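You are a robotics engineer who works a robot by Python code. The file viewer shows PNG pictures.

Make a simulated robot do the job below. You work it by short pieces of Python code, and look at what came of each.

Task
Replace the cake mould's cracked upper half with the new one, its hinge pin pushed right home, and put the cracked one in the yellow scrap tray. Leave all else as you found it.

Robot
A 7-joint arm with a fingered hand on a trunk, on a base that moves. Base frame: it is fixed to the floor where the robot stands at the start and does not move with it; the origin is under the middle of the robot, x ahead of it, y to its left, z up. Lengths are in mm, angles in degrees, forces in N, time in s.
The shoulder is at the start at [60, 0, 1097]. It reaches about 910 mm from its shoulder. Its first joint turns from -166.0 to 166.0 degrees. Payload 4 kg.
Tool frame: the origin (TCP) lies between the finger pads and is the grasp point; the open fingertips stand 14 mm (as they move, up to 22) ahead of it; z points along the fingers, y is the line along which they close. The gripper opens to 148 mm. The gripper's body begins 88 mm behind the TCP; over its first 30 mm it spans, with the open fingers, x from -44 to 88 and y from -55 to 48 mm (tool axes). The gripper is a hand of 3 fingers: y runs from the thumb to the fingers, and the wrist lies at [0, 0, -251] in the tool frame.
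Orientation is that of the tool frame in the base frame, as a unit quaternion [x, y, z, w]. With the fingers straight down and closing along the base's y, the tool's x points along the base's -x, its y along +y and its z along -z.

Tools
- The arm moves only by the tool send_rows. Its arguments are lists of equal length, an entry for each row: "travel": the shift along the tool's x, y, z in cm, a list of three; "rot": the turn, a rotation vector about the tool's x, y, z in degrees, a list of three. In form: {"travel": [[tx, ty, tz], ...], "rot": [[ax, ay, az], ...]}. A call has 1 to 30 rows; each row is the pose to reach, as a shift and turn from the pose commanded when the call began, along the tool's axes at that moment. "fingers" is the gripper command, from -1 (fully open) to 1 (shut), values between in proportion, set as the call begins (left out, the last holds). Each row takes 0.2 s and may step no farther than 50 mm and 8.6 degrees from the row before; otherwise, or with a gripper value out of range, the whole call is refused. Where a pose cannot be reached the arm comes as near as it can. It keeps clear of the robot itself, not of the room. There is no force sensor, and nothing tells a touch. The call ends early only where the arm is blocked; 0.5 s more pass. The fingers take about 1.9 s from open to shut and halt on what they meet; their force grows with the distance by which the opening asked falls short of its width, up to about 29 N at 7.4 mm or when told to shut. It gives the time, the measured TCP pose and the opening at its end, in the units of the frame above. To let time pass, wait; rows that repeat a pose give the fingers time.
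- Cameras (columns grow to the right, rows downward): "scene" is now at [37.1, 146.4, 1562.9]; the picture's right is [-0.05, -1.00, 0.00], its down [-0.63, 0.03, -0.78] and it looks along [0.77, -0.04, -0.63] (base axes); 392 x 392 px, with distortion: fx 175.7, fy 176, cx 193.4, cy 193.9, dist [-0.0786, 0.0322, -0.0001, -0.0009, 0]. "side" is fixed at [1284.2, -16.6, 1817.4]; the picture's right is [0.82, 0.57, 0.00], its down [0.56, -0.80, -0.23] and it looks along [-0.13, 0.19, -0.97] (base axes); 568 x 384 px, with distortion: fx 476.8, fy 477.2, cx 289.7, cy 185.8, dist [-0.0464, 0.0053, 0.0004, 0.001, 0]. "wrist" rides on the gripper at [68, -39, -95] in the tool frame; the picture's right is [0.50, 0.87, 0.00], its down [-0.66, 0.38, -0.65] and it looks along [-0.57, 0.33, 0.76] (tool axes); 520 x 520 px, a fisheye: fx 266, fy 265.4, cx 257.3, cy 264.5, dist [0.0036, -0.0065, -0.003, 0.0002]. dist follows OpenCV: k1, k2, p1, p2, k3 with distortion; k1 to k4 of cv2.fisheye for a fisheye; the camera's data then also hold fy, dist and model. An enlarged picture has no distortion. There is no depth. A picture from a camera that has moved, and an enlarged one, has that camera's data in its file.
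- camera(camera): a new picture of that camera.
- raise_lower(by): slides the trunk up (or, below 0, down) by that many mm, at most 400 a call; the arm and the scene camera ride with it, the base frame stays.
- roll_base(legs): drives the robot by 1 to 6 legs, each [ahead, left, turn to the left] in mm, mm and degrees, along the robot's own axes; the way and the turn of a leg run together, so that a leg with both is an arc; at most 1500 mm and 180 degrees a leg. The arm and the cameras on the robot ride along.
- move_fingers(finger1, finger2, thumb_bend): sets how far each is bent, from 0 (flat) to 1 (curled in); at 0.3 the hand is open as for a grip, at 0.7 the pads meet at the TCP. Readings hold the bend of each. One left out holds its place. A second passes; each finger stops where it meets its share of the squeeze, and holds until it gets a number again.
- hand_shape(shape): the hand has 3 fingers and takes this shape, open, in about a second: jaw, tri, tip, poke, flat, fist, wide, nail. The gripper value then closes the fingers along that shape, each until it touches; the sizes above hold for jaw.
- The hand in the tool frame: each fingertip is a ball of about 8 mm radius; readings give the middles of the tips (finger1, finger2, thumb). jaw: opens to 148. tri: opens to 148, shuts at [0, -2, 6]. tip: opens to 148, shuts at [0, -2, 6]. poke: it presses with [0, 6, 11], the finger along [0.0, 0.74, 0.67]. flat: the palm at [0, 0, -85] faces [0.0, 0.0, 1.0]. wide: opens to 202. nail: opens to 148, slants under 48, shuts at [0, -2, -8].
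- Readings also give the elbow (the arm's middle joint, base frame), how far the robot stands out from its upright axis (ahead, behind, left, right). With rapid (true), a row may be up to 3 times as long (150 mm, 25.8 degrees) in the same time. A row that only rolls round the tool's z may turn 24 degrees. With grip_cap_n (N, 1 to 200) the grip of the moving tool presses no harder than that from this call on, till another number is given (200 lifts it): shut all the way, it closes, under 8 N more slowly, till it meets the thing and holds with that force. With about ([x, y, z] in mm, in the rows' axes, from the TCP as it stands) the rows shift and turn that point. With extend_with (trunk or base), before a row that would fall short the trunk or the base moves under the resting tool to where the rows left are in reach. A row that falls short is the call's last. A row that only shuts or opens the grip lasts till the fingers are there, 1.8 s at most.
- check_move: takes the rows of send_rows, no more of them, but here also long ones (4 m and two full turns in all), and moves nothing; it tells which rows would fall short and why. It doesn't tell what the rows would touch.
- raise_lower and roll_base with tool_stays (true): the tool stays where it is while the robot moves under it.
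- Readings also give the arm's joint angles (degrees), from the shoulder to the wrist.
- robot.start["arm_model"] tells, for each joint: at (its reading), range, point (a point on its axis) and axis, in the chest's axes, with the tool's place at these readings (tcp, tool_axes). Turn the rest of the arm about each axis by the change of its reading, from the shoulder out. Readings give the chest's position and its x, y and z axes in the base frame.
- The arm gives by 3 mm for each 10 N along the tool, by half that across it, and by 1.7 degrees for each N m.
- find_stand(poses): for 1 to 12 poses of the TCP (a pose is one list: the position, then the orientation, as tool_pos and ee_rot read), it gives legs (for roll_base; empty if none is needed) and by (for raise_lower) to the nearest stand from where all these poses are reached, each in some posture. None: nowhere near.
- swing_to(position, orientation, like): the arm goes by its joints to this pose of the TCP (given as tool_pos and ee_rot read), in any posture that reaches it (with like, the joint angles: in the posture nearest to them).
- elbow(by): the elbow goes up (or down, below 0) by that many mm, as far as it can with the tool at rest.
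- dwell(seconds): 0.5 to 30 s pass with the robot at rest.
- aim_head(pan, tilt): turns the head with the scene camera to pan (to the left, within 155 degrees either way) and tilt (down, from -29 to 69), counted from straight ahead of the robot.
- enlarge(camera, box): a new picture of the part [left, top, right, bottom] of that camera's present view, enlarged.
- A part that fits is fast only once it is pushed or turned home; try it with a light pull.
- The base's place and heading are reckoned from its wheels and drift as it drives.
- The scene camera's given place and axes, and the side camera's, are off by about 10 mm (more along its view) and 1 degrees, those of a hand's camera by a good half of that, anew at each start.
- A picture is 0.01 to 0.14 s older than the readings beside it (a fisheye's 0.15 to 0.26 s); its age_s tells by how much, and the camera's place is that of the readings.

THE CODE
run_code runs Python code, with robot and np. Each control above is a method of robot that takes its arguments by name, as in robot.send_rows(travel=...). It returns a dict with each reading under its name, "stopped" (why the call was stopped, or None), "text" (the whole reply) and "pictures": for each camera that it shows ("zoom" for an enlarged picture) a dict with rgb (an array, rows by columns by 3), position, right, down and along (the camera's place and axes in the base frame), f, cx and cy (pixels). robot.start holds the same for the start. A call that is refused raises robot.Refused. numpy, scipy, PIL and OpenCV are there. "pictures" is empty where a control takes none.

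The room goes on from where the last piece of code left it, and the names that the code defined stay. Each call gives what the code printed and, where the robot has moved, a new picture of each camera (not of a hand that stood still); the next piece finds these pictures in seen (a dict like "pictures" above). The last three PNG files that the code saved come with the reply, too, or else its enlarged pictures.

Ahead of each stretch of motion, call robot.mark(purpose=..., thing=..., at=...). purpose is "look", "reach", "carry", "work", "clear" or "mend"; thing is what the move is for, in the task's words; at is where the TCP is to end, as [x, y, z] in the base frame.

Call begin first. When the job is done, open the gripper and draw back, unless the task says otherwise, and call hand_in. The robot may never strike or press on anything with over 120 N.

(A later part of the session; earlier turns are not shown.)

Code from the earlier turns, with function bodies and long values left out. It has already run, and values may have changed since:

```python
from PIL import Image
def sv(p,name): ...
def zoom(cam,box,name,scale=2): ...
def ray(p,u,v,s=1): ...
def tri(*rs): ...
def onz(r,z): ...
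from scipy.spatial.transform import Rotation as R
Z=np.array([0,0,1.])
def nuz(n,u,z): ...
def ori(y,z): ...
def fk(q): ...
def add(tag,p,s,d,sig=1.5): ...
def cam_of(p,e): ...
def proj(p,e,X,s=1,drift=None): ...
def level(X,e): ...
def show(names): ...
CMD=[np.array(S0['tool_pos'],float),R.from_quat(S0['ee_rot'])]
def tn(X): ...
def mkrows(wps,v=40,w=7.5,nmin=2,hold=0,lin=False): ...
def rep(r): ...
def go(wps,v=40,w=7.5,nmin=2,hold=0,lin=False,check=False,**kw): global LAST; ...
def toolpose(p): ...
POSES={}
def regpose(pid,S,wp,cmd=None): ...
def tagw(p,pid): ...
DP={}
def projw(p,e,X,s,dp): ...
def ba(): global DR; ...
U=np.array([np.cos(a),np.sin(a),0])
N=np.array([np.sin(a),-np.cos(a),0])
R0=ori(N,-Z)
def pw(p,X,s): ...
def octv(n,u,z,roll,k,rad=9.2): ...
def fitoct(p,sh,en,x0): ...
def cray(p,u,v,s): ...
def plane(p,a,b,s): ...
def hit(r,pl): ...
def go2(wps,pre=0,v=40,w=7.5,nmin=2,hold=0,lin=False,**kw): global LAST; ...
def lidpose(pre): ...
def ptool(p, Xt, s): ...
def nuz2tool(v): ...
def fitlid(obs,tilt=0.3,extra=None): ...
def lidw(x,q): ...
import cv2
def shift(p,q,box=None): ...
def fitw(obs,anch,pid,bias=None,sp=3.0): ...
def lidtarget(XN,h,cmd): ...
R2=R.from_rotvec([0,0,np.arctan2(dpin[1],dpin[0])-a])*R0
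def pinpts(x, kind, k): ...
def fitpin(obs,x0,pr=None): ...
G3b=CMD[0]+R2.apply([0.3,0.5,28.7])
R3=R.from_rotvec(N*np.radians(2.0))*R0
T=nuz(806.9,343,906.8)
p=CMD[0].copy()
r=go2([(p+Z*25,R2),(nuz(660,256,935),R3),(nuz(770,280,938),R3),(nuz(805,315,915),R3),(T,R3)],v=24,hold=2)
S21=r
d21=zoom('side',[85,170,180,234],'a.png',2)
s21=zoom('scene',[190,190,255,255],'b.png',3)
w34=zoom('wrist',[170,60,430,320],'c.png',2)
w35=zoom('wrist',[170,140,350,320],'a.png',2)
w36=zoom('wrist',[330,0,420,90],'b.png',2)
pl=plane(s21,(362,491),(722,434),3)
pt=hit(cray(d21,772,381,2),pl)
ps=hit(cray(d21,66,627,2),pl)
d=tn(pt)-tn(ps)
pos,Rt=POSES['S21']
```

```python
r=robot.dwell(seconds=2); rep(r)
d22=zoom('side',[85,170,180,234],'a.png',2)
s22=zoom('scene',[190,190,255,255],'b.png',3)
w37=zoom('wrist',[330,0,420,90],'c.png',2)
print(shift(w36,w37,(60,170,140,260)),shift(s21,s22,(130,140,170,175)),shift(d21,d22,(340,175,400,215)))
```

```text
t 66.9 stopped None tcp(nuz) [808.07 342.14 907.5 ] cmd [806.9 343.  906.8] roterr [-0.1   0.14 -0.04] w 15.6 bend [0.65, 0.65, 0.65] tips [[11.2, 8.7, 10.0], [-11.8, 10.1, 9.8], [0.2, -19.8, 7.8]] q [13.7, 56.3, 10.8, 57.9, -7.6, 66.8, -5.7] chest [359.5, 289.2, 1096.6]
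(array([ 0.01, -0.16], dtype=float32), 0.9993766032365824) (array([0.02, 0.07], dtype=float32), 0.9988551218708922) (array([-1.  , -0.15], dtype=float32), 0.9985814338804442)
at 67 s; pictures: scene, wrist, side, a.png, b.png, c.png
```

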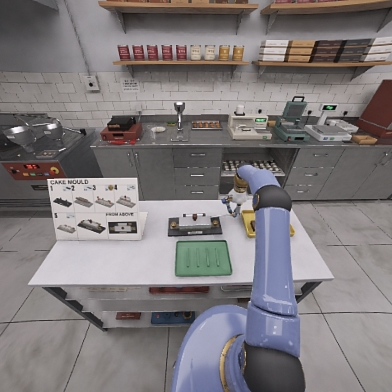

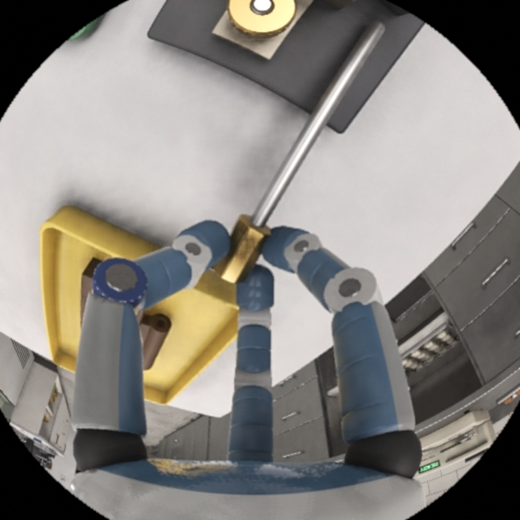

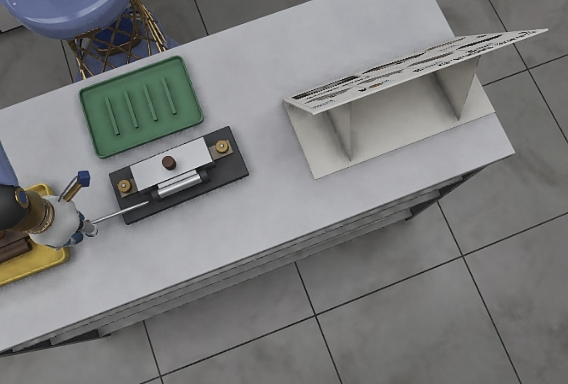

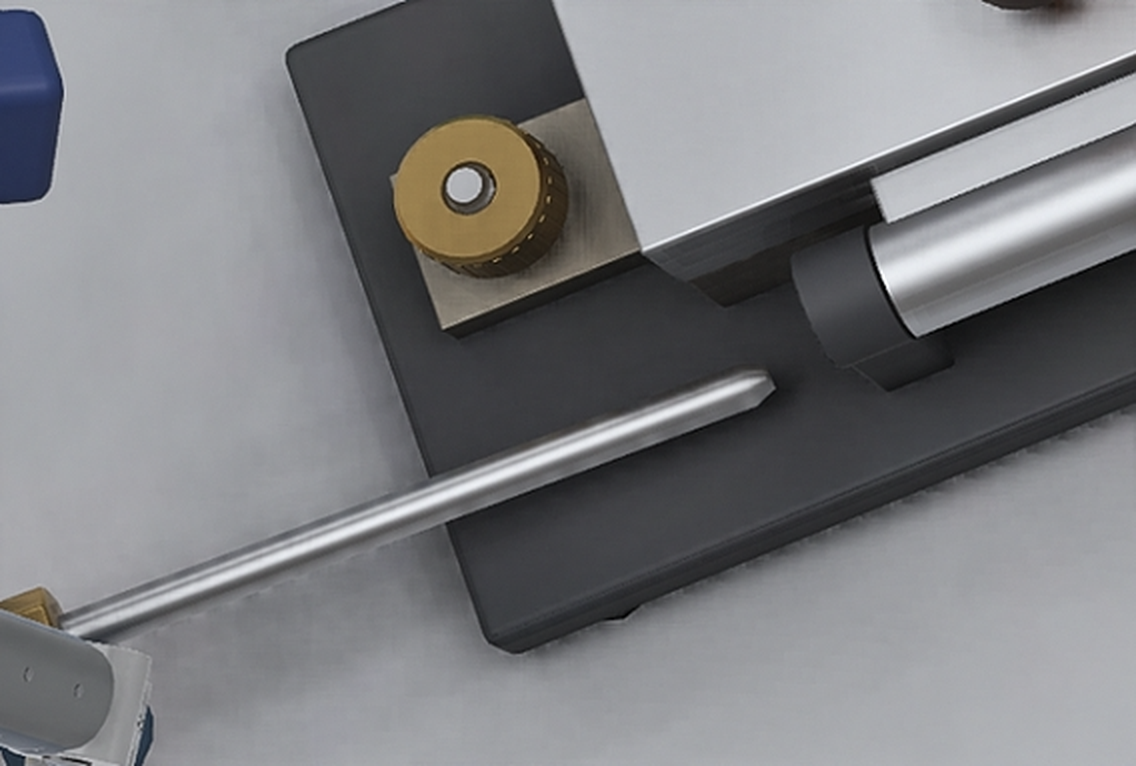

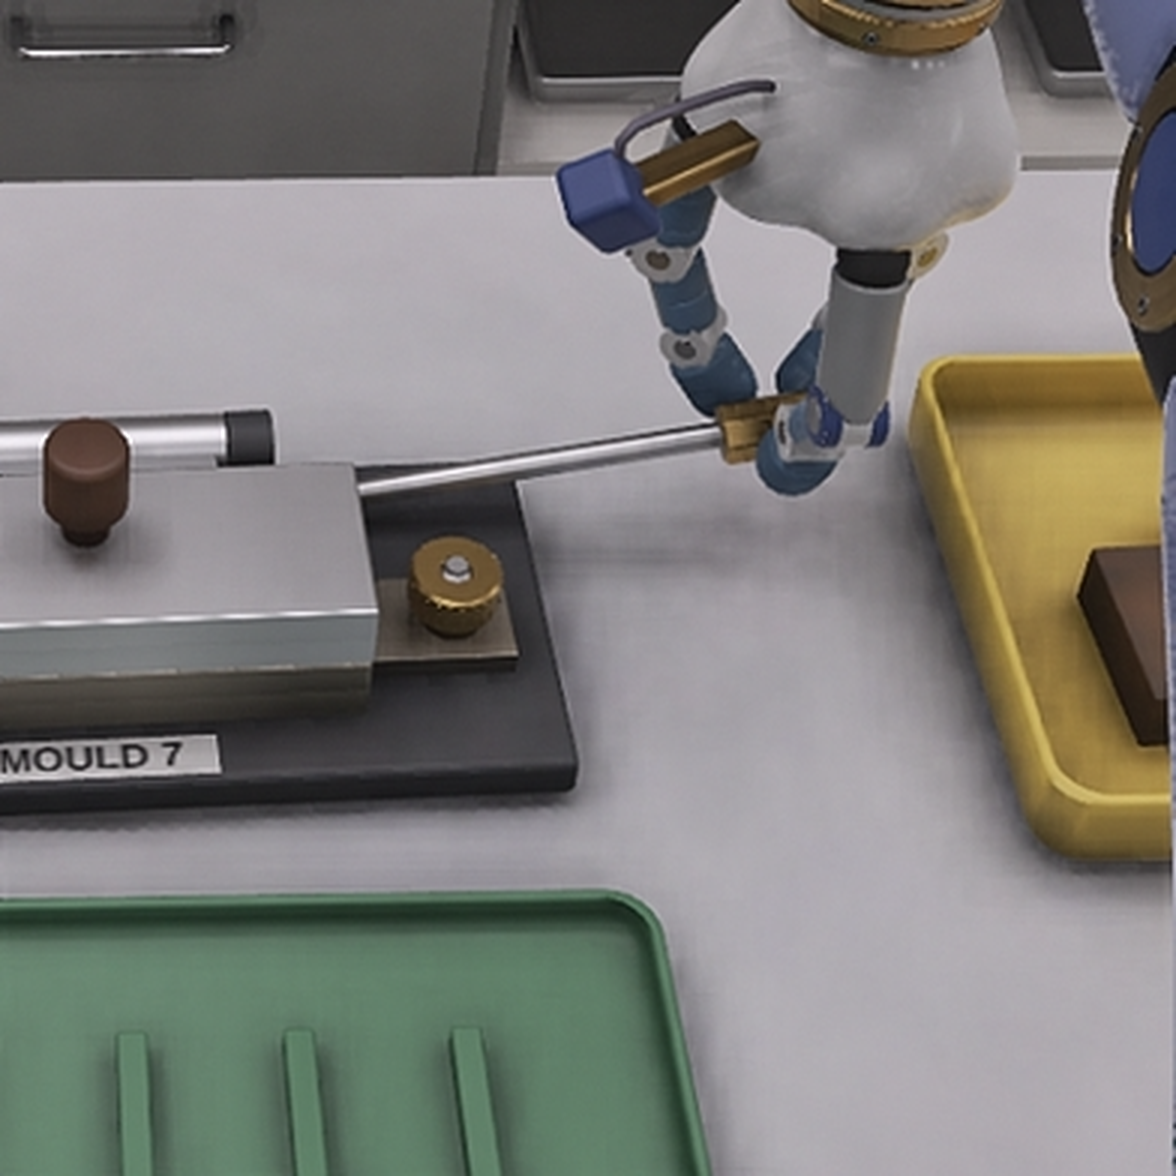

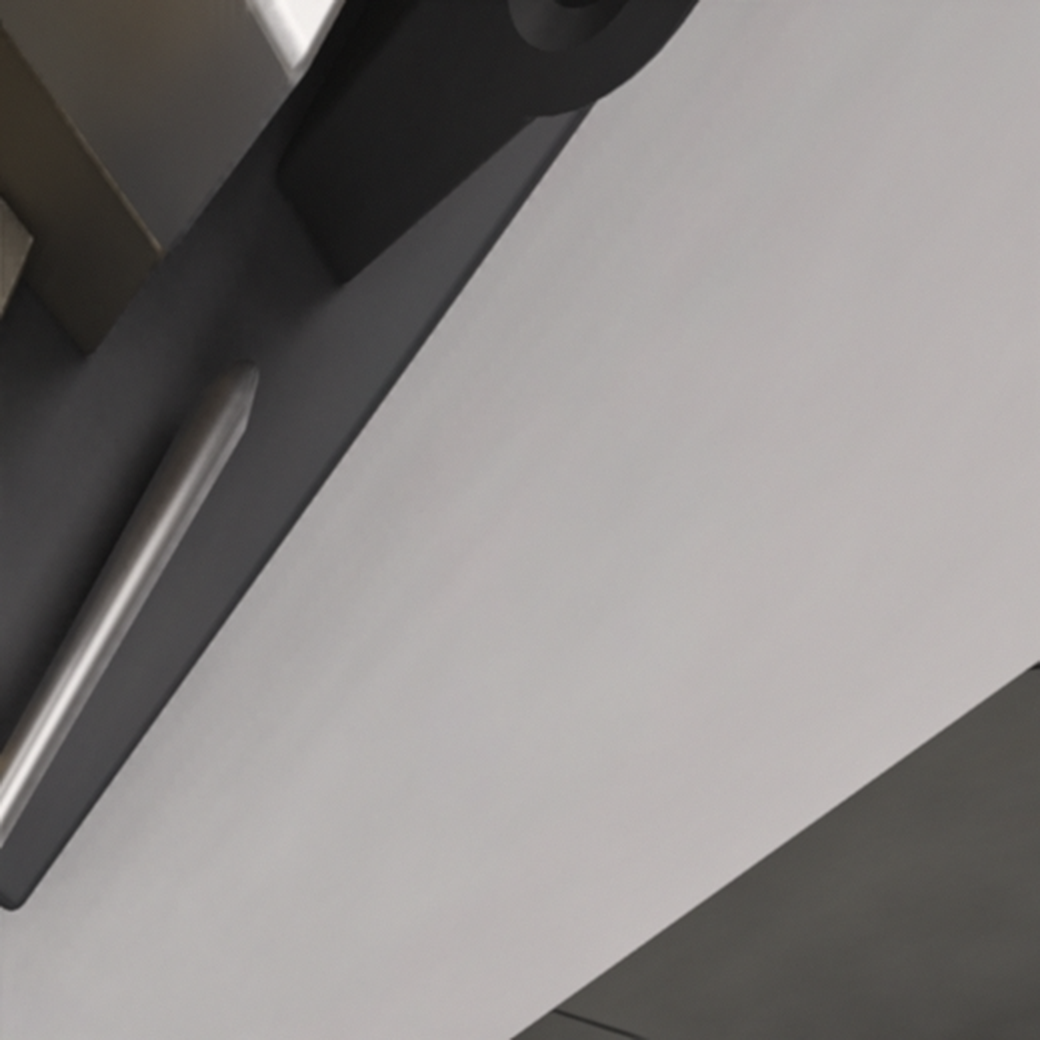

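```python
def aim(pt,ps,tip_target,dir_target):
    d=(pt-ps)/np.linalg.norm(pt-ps); ax=np.cross(d,dir_target); D=R.from_rotvec(ax/np.linalg.norm(ax)*np.arcsin(np.linalg.norm(ax)))
    return tip_target+D.apply(CMD[0]-pt), D*CMD[1]
pt=pt-U*0.3; ps=ps-U*0.3
W=aim(pt,ps,nuz(800.3,483,900.4),U); print(tn(W[0]))
robot.mark(purpose='carry',thing='hinge pin',at=W[0].tolist())
r=go2([W],v=6,w=1.6,hold=2); S23=r
d23=zoom('side',[85,170,180,234],'a.png',2)
s23=zoom('scene',[190,190,255,255],'b.png',3)
w38=zoom('wrist',[350,0,410,60],'c.png',2); regpose('S23',S23,w38,CMD[0]); tagw(w38,'S23'); DP['S23']=np.zeros(3)
```

```text
[806.45 347.75 906.25]
t 69.2 stopped None tcp(nuz) [806.7  346.85 905.8 ] cmd [806.45 347.75 906.25] roterr [ 0.07 -0.16 -0.13] w 15.6 bend [0.65, 0.65, 0.65] tips [[11.2, 8.7, 10.0], [-11.8, 10.1, 9.8], [0.2, -19.8, 7.8]] q [19.3, 58.6, 15.6, 55.4, -1.6, 69.2, -11.2] chest [359.4, 289.2, 1096.6]
at 69 s; pictures: scene, wrist, side, a.png, b.png, c.png
```

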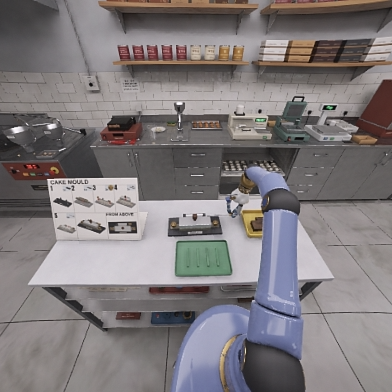

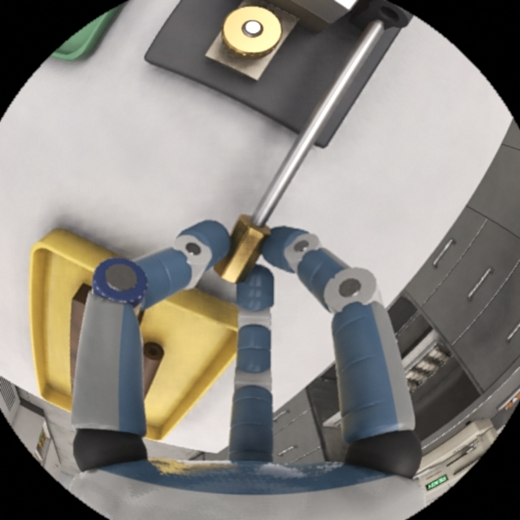

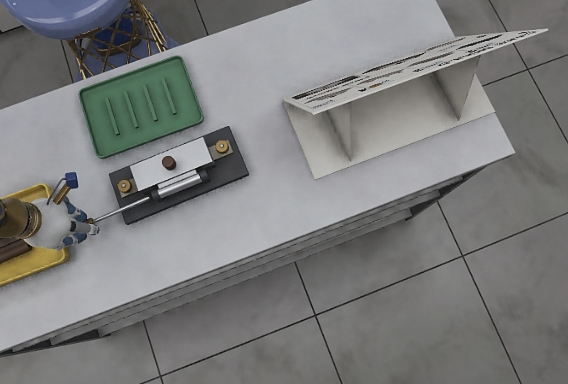

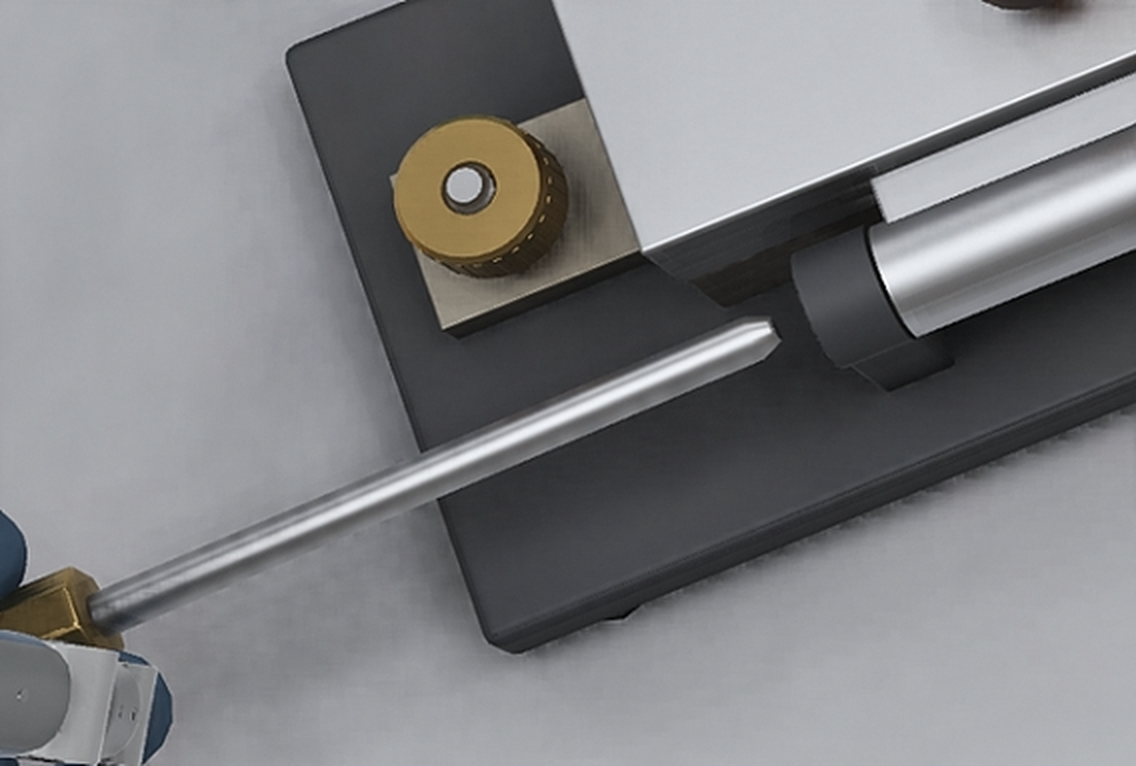

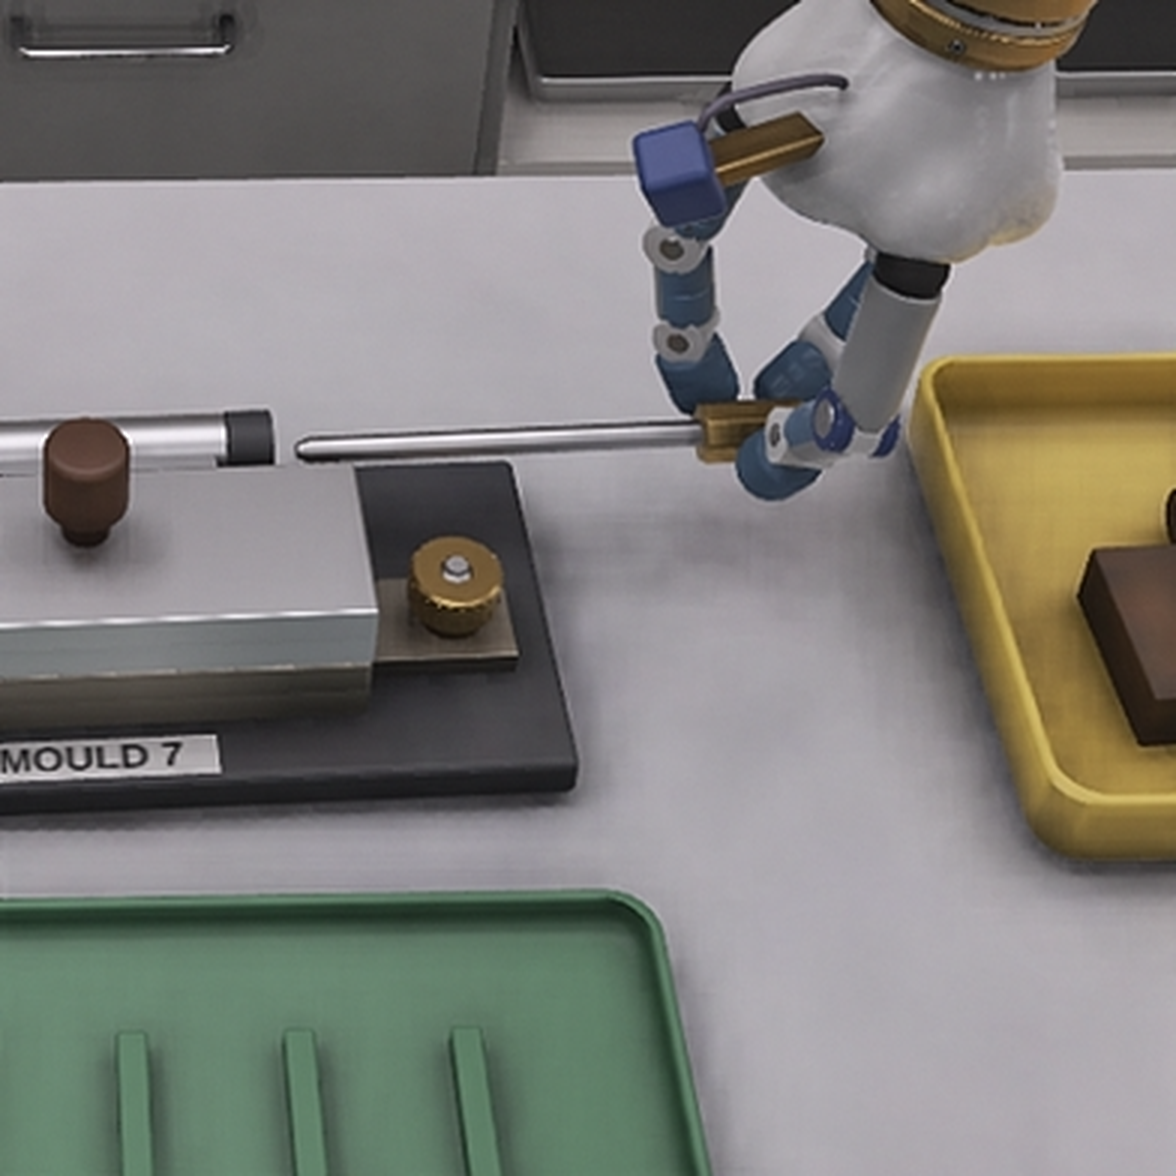

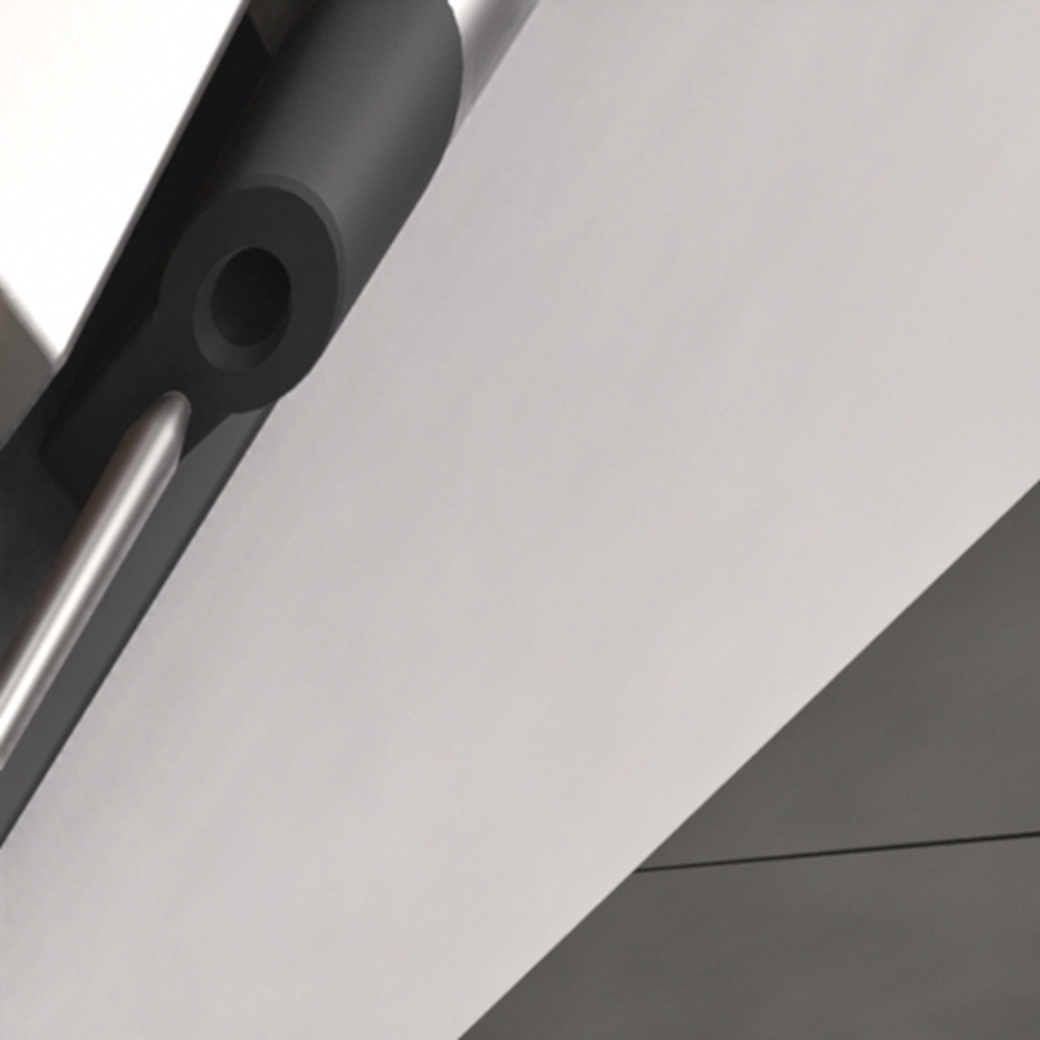

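```python
pl=plane(s23,(300,449),(704,432),3)
pt=hit(cray(d23,777,331,2),pl); ps=hit(cray(d23,97,612,2),pl); print(tn(pt),tn(ps),np.linalg.norm(pt-ps))
H=nuz(800.3,490,900.4)
print('pred hole',pw(w38,H,2),pw(d23,H,2),pw(s23,H,3),'pred tip',pw(w38,pt,2), pw(w38,pt-U*30,2))
print('wrist hole',tn(hit(cray(w38,242,309,2),(U,490.))),'dn,dz px',pw(w38,H+N,2)-pw(w38,H,2),pw(w38,H+Z,2)-pw(w38,H,2),pw(w38,H+U,2)-pw(w38,H,2))
for p,s,nm in ((d23,2,'a.png'),(w38,2,'b.png'),(s23,3,'c.png')):
    im=np.array(Image.fromarray(np.array(p['rgb']).astype(np.uint8)).resize((p['rgb'].shape[1]*s*2,p['rgb'].shape[0]*s*2),Image.LANCZOS)); im=(255*(im/255.)**0.6).astype(np.uint8).copy()
    t=np.linspace(0,2*np.pi,60)
    for rad,uu in ((11,490),(5.5,490),(11,503)):
        q=pw(p,nuz(800.3,uu,900.4)+rad*(np.outer(np.cos(t),N)+np.outer(np.sin(t),Z)),s*2)
        for x,y in q: cv2.circle(im,(int(round(x)),int(round(y))),1,(255,0,0),-1)
    q=pw(p,np.array([nuz(800.3,uu,900.4) for uu in range(440,560,2)]),s*2)
    for x,y in q: cv2.circle(im,(int(round(x)),int(round(y))),2,(0,200,0),-1)
    c=pw(p,H,s*2).astype(int); Image.fromarray(im[max(0,c[1]-350):c[1]+350,max(0,c[0]-450):c[0]+450]).save(nm)
```

```text
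[799.83 483.65 899.8 ] [800.75 364.42 899.47] 119.23437821240742
pred hole [227.97 342.13] [812.82 318.24] [273.38 447.42] pred tip [178.95 416.13] [ 11.36 704.81]
wrist hole [798.92 490.   903.32] dn,dz px [4.98 7.65] [ 7.06 -7.36] [  7.03 -12.05]
at 69 s; pictures: a.png, b.png, c.png
```

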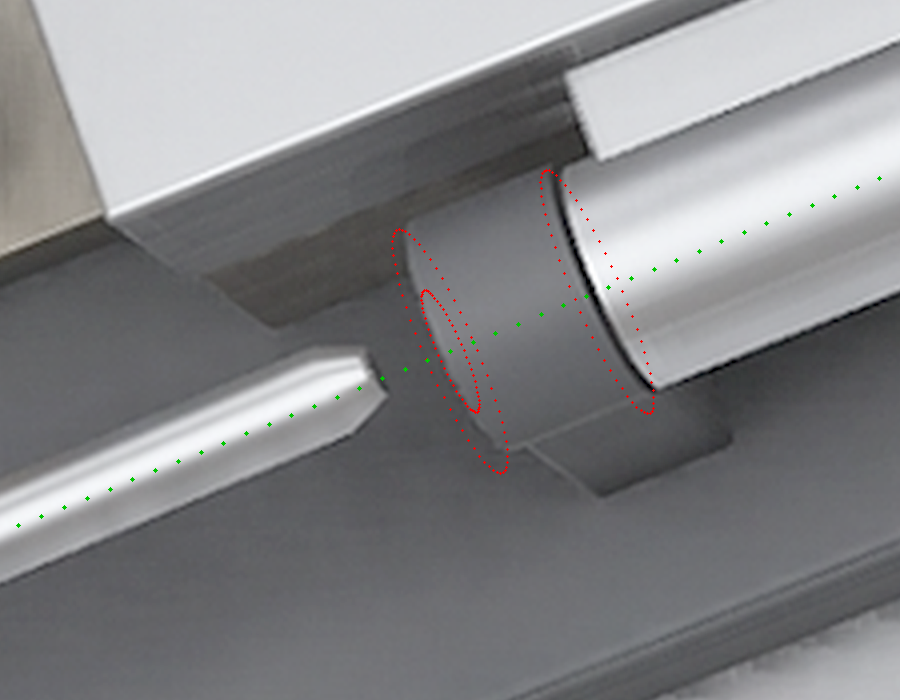

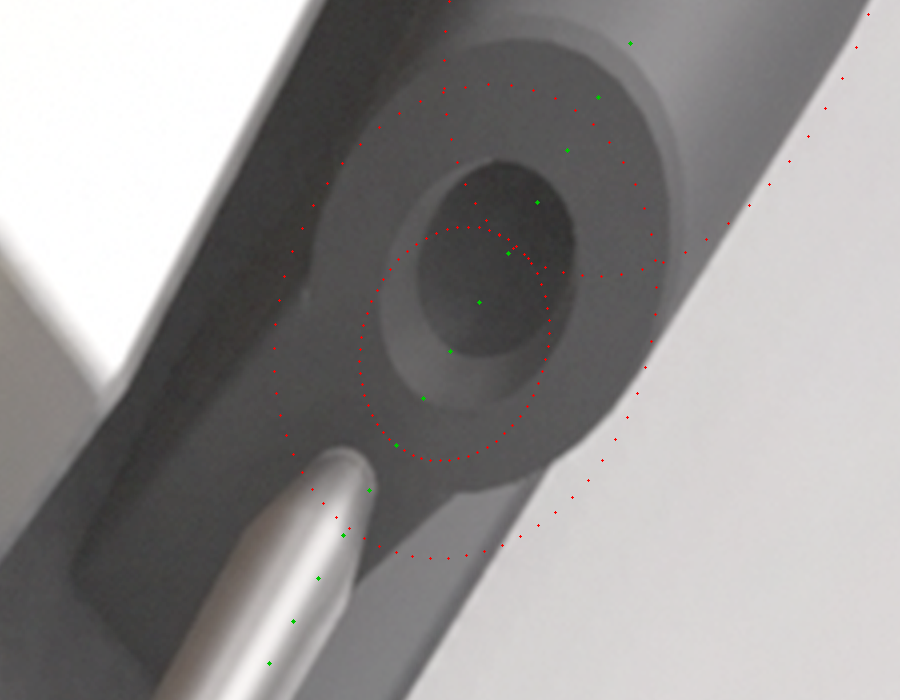

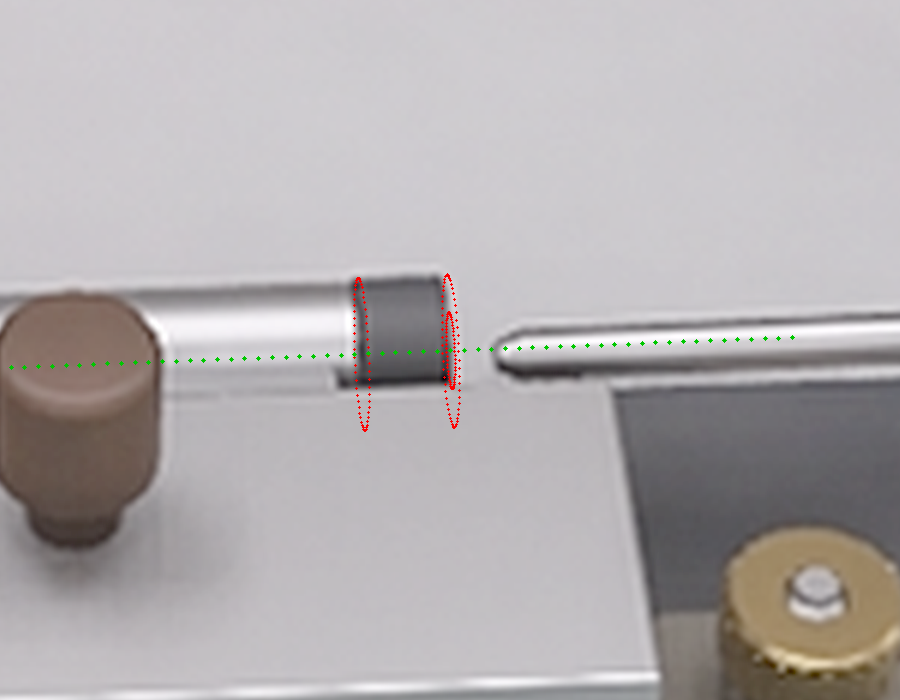

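```python
p=CMD[0].copy(); q=CMD[1]
T=p+U*38+Z*0.6-N*0.2
robot.mark(purpose='work',thing='hinge pin',at=T.tolist())
r=go2([(p+U*4+Z*0.6,q),(T,q)],v=3.5,lin=True,hold=1); S24=r
d24=zoom('side',[100,160,195,224],'a.png',2)
s24=zoom('scene',[180,190,245,255],'b.png',3)
w39=zoom('wrist',[170,20,430,300],'c.png',2)
```

```text
t 72.2 stopped None tcp(nuz) [807.26 385.65 906.4 ] cmd [806.25 385.75 906.85] roterr [-0.03 -0.1  -0.12] w 15.6 bend [0.65, 0.65, 0.65] tips [[11.2, 8.7, 10.0], [-11.8, 10.1, 9.8], [0.2, -19.8, 7.8]] q [17.1, 57.1, 17.7, 58.8, -3.1, 67.0, -6.8] chest [360.8, 286.9, 1094.9]
at 72 s; pictures: scene, wrist, side, a.png, b.png, c.png
```

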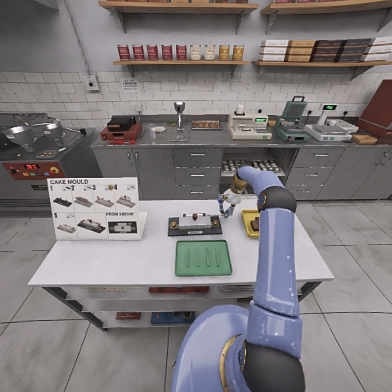

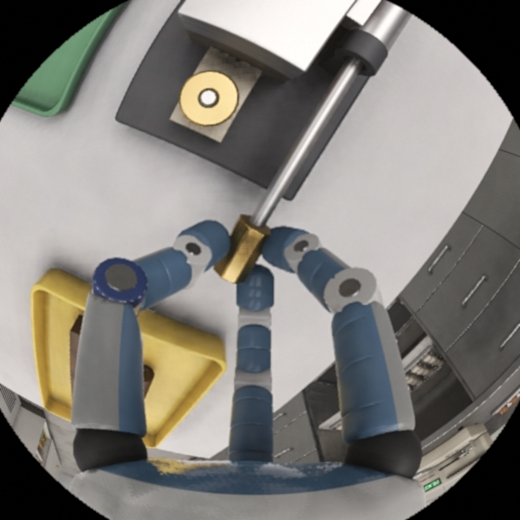

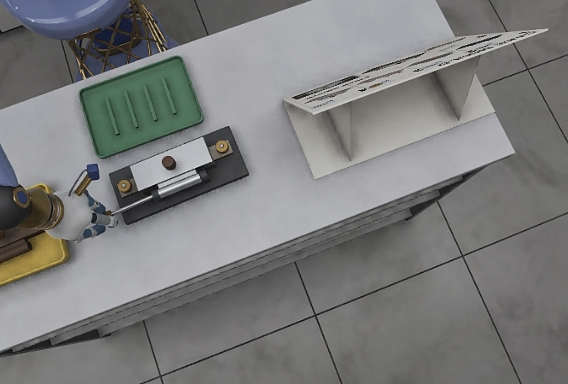

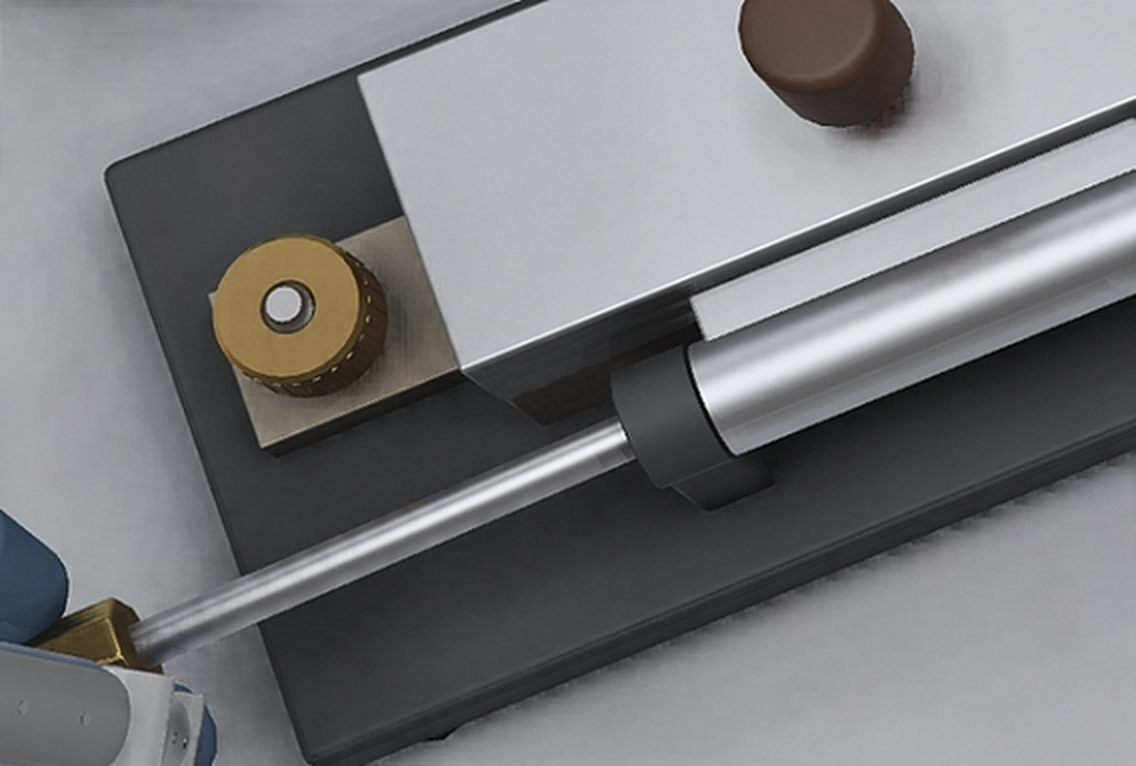

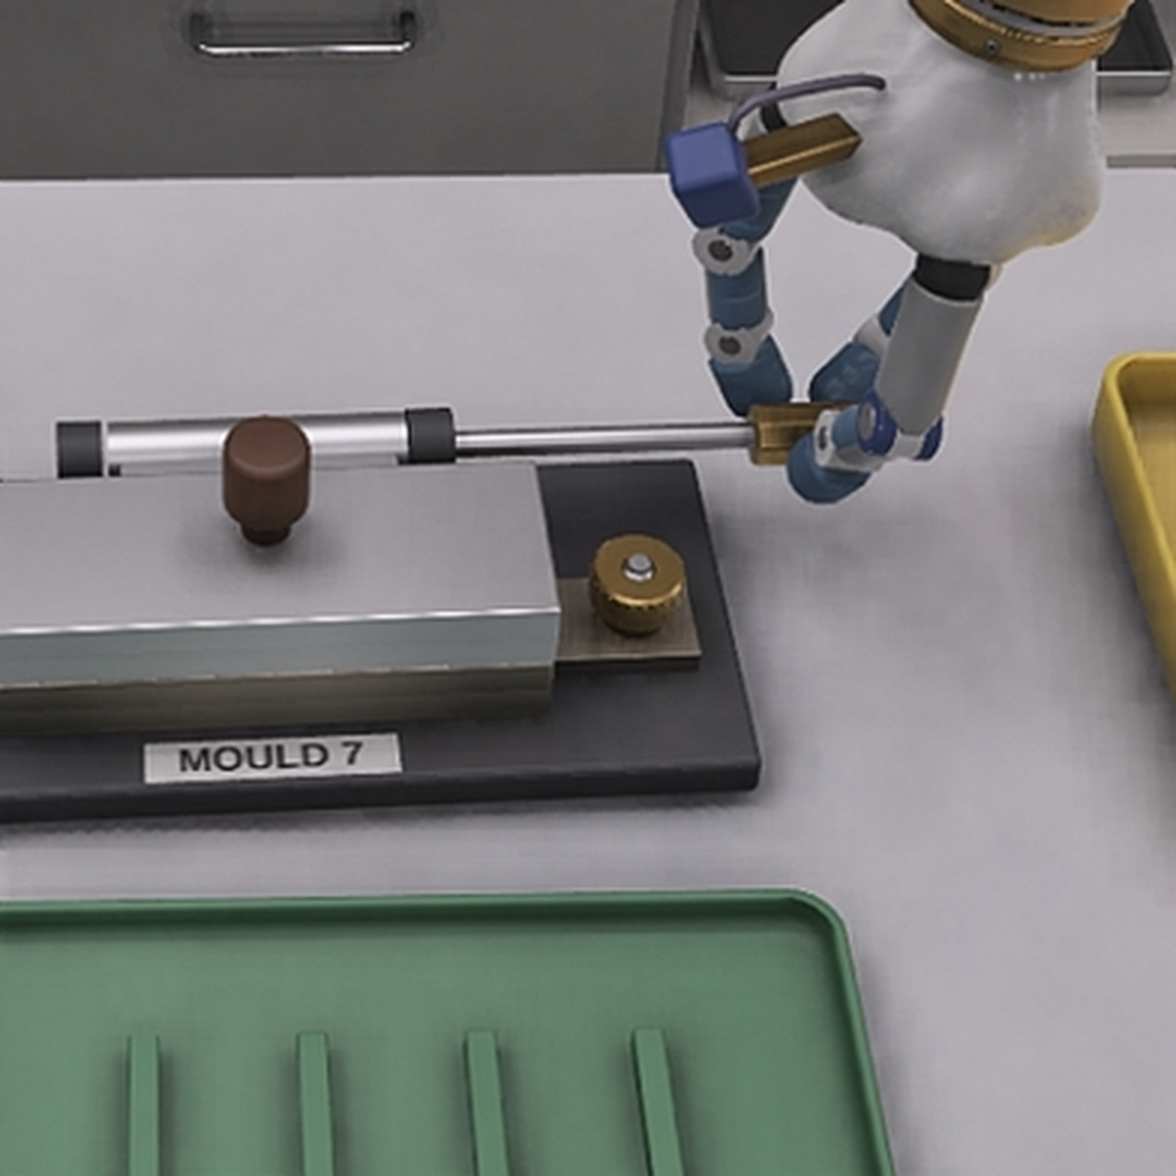

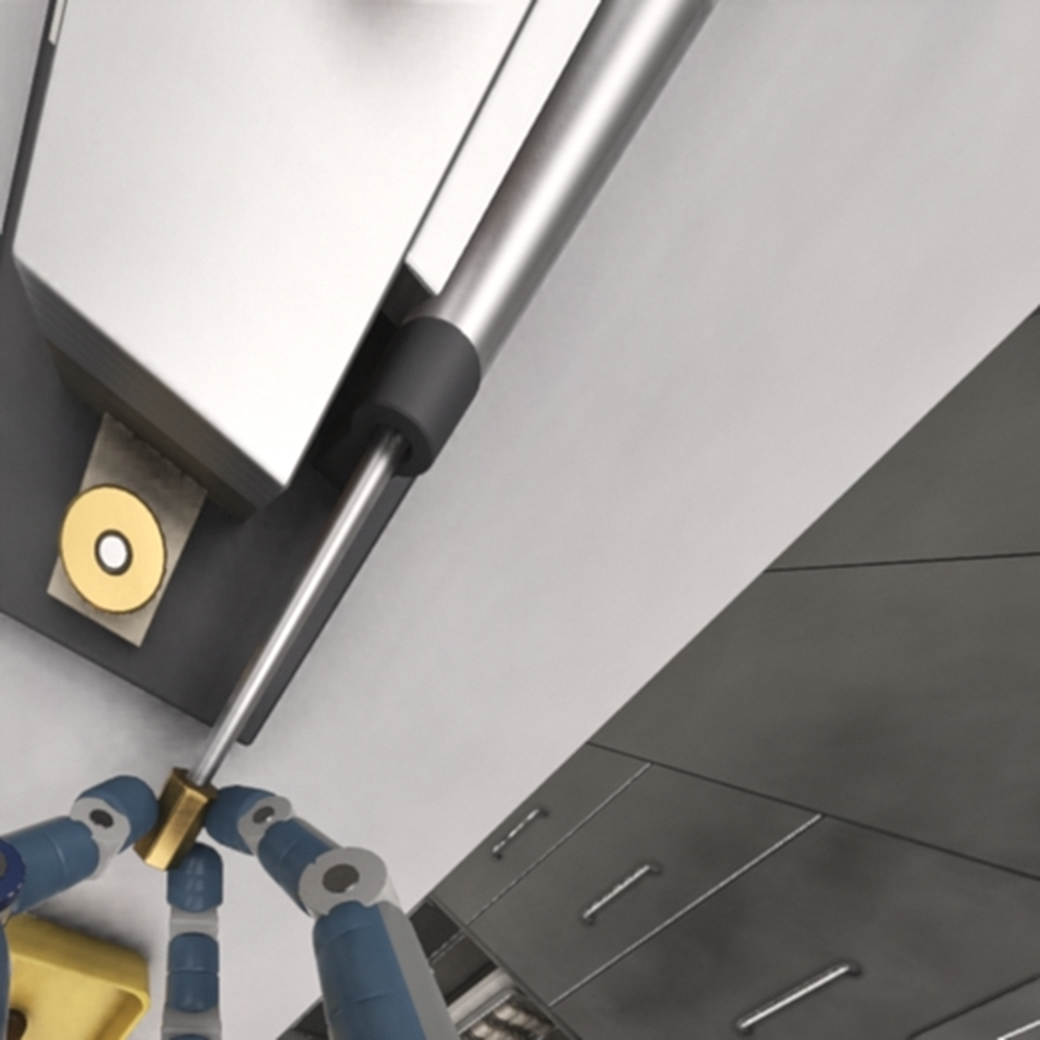

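```python
p=CMD[0].copy(); q=CMD[1]
T=p+U*73-N*0.3
robot.mark(purpose='work',thing='hinge pin',at=T.tolist())
r=go2([(p+U*58-N*0.3,q),(T,q)],v=5,lin=True,hold=1); S25=r
d25=zoom('side',[125,150,220,214],'a.png',2)
s25=zoom('scene',[172,190,237,255],'b.png',3)
w40=zoom('wrist',[170,140,350,320],'c.png',2)
```

```text
t 75.9 stopped None tcp(nuz) [805.59 457.4  908.1 ] cmd [805.95 458.75 906.85] roterr [ 0.07 -0.16 -0.13] w 15.5 bend [0.66, 0.65, 0.65] tips [[9.9, 8.5, 8.7], [-11.8, 10.1, 9.8], [0.2, -19.8, 7.8]] q [10.8, 55.1, 17.6, 62.4, -2.6, 64.0, -0.3] chest [360.5, 287.2, 1095.1]
at 76 s; pictures: scene, wrist, side, a.png, b.png, c.png
```

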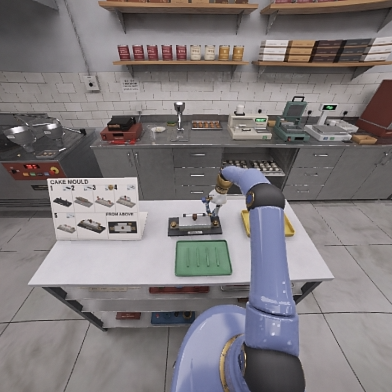

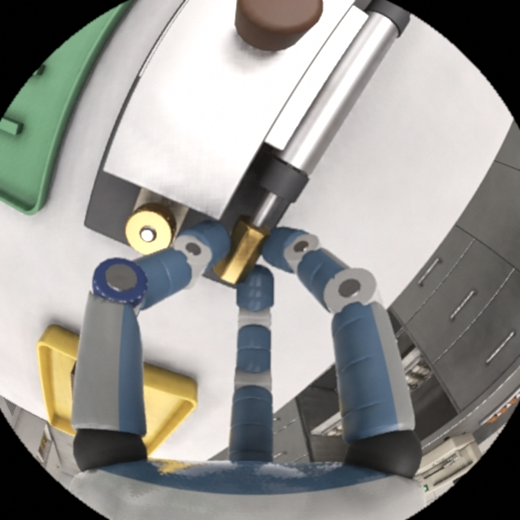

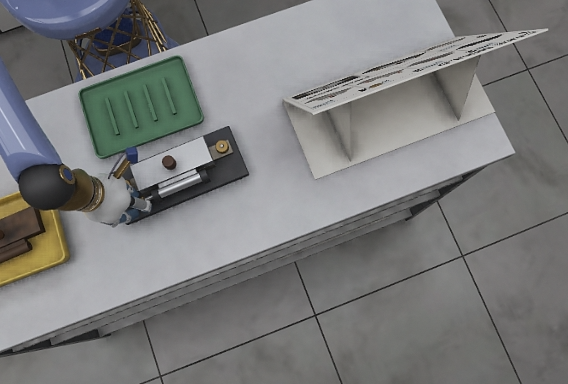

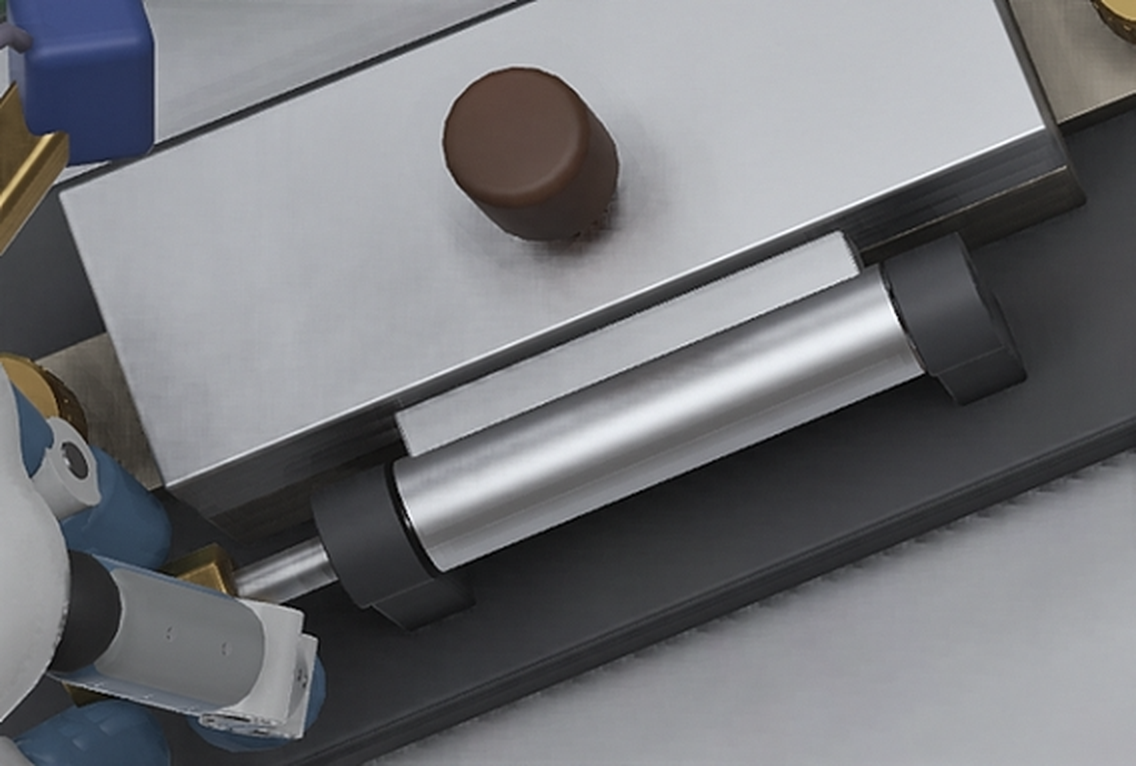

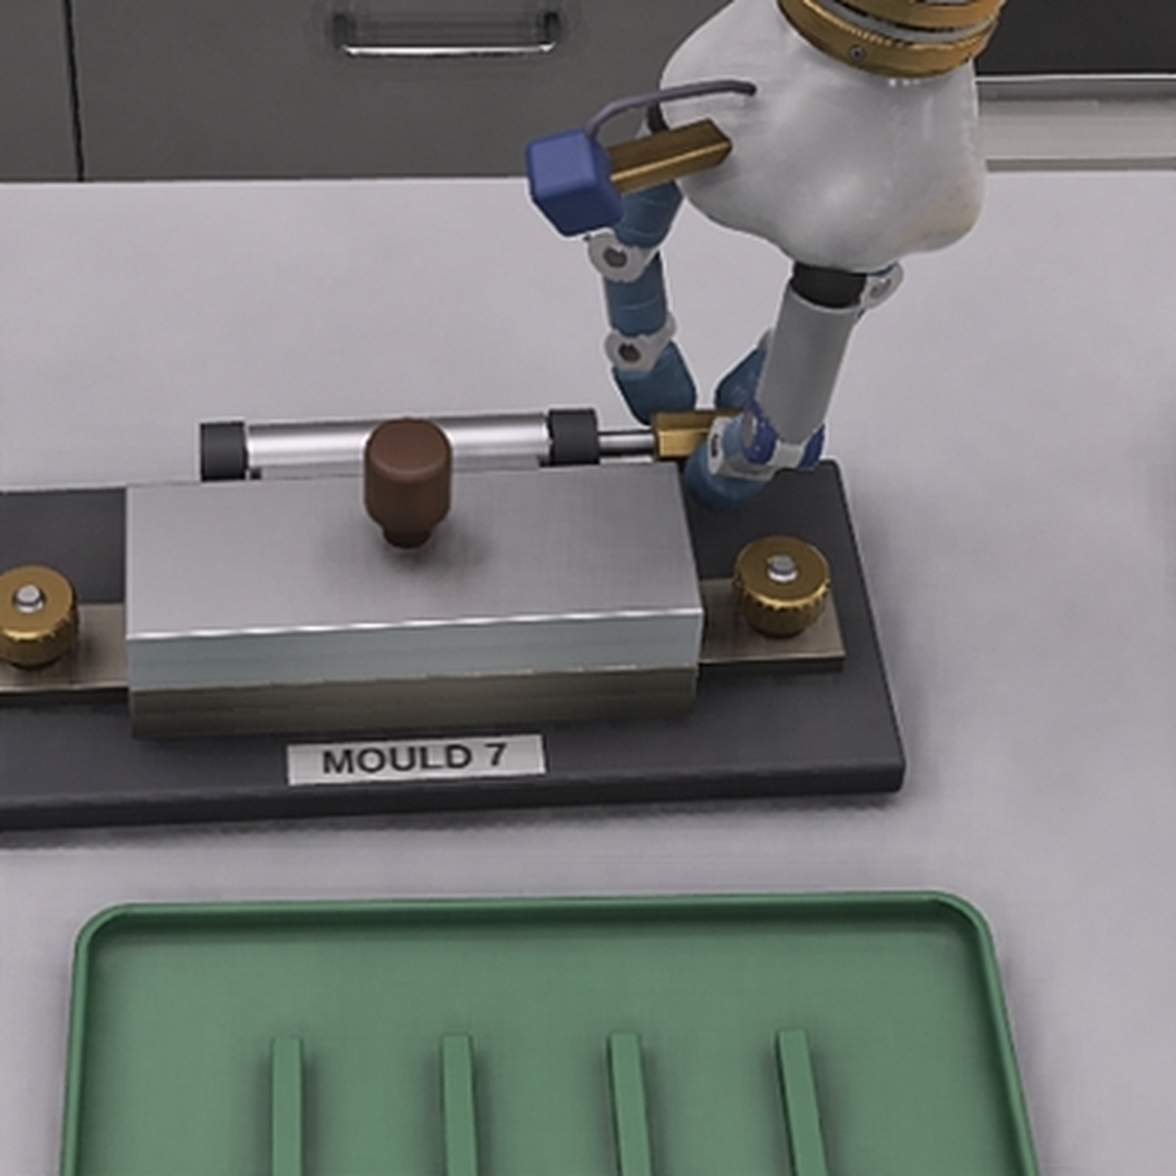

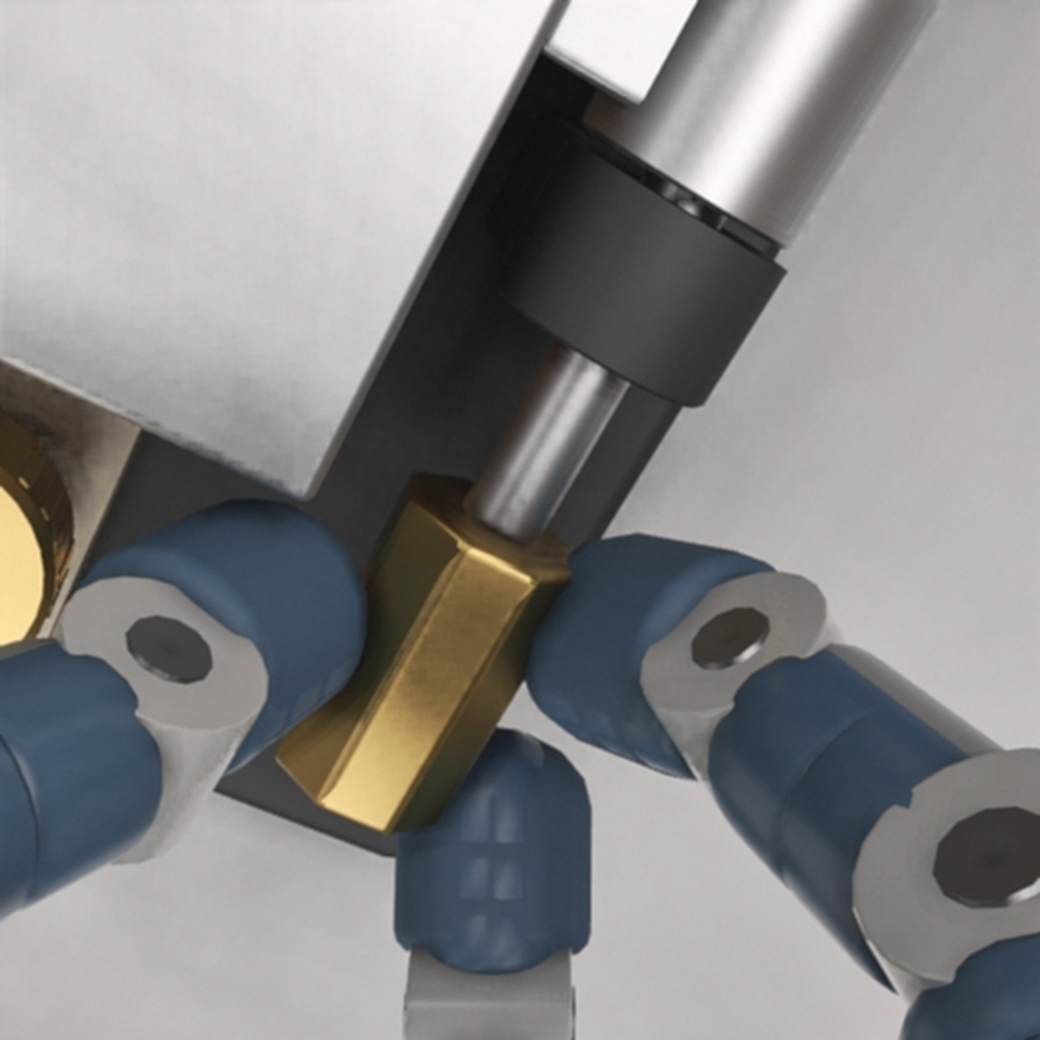

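```python
p=CMD[0].copy(); q=CMD[1]
th=q.apply([0,-26.5,6])
def tp(n,u,z=900.4): return (nuz(n,u,z)-th,q)
print(tn(p+th))
W=[tp(780.5,446),tp(783.5,438),tp(791,433),tp(800.3,433)]
robot.mark(purpose='reach',thing='hinge pin',at=W[-1][0].tolist())
r=go2(W,pre=2,v=8,fingers=0.5,grip_cap_n=200)
W=[tp(800.3,458)]
robot.mark(purpose='work',thing='hinge pin',at=W[-1][0].tolist())
r=go2(W,v=3,hold=2); S26=r
d26=zoom('side',[125,150,220,214],'a.png',2)
s26=zoom('scene',[172,190,237,255],'b.png',3)
w41=zoom('wrist',[130,110,310,290],'c.png',2)
```

```text
[779.45 460.   900.98]
t 79.3 stopped None tcp(nuz) [826.83 431.48 907.  ] cmd [826.8  431.75 906.27] roterr [ 0.12 -0.06 -0.12] w 36.6 bend [0.6, 0.6, 0.6] tips [[23.3, 13.2, 5.9], [-22.8, 12.7, 5.8], [0.9, -25.8, 6.9]] q [11.5, 60.2, 17.1, 52.3, -2.9, 69.3, -2.7] chest [360.9, 287.1, 1095.0]
t 82.0 stopped None tcp(nuz) [826.89 453.89 906.1 ] cmd [826.8  456.75 906.27] roterr [ 0.02 -0.27  0.02] w 36.6 bend [0.6, 0.6, 0.6] tips [[23.3, 13.2, 5.9], [-22.8, 12.7, 5.8], [0.9, -25.8, 6.9]] q [9.4, 59.8, 17.0, 53.1, -2.9, 68.4, -0.7] chest [360.6, 286.9, 1095.0]
at 82 s; pictures: scene, wrist, side, a.png, b.png, c.png
```

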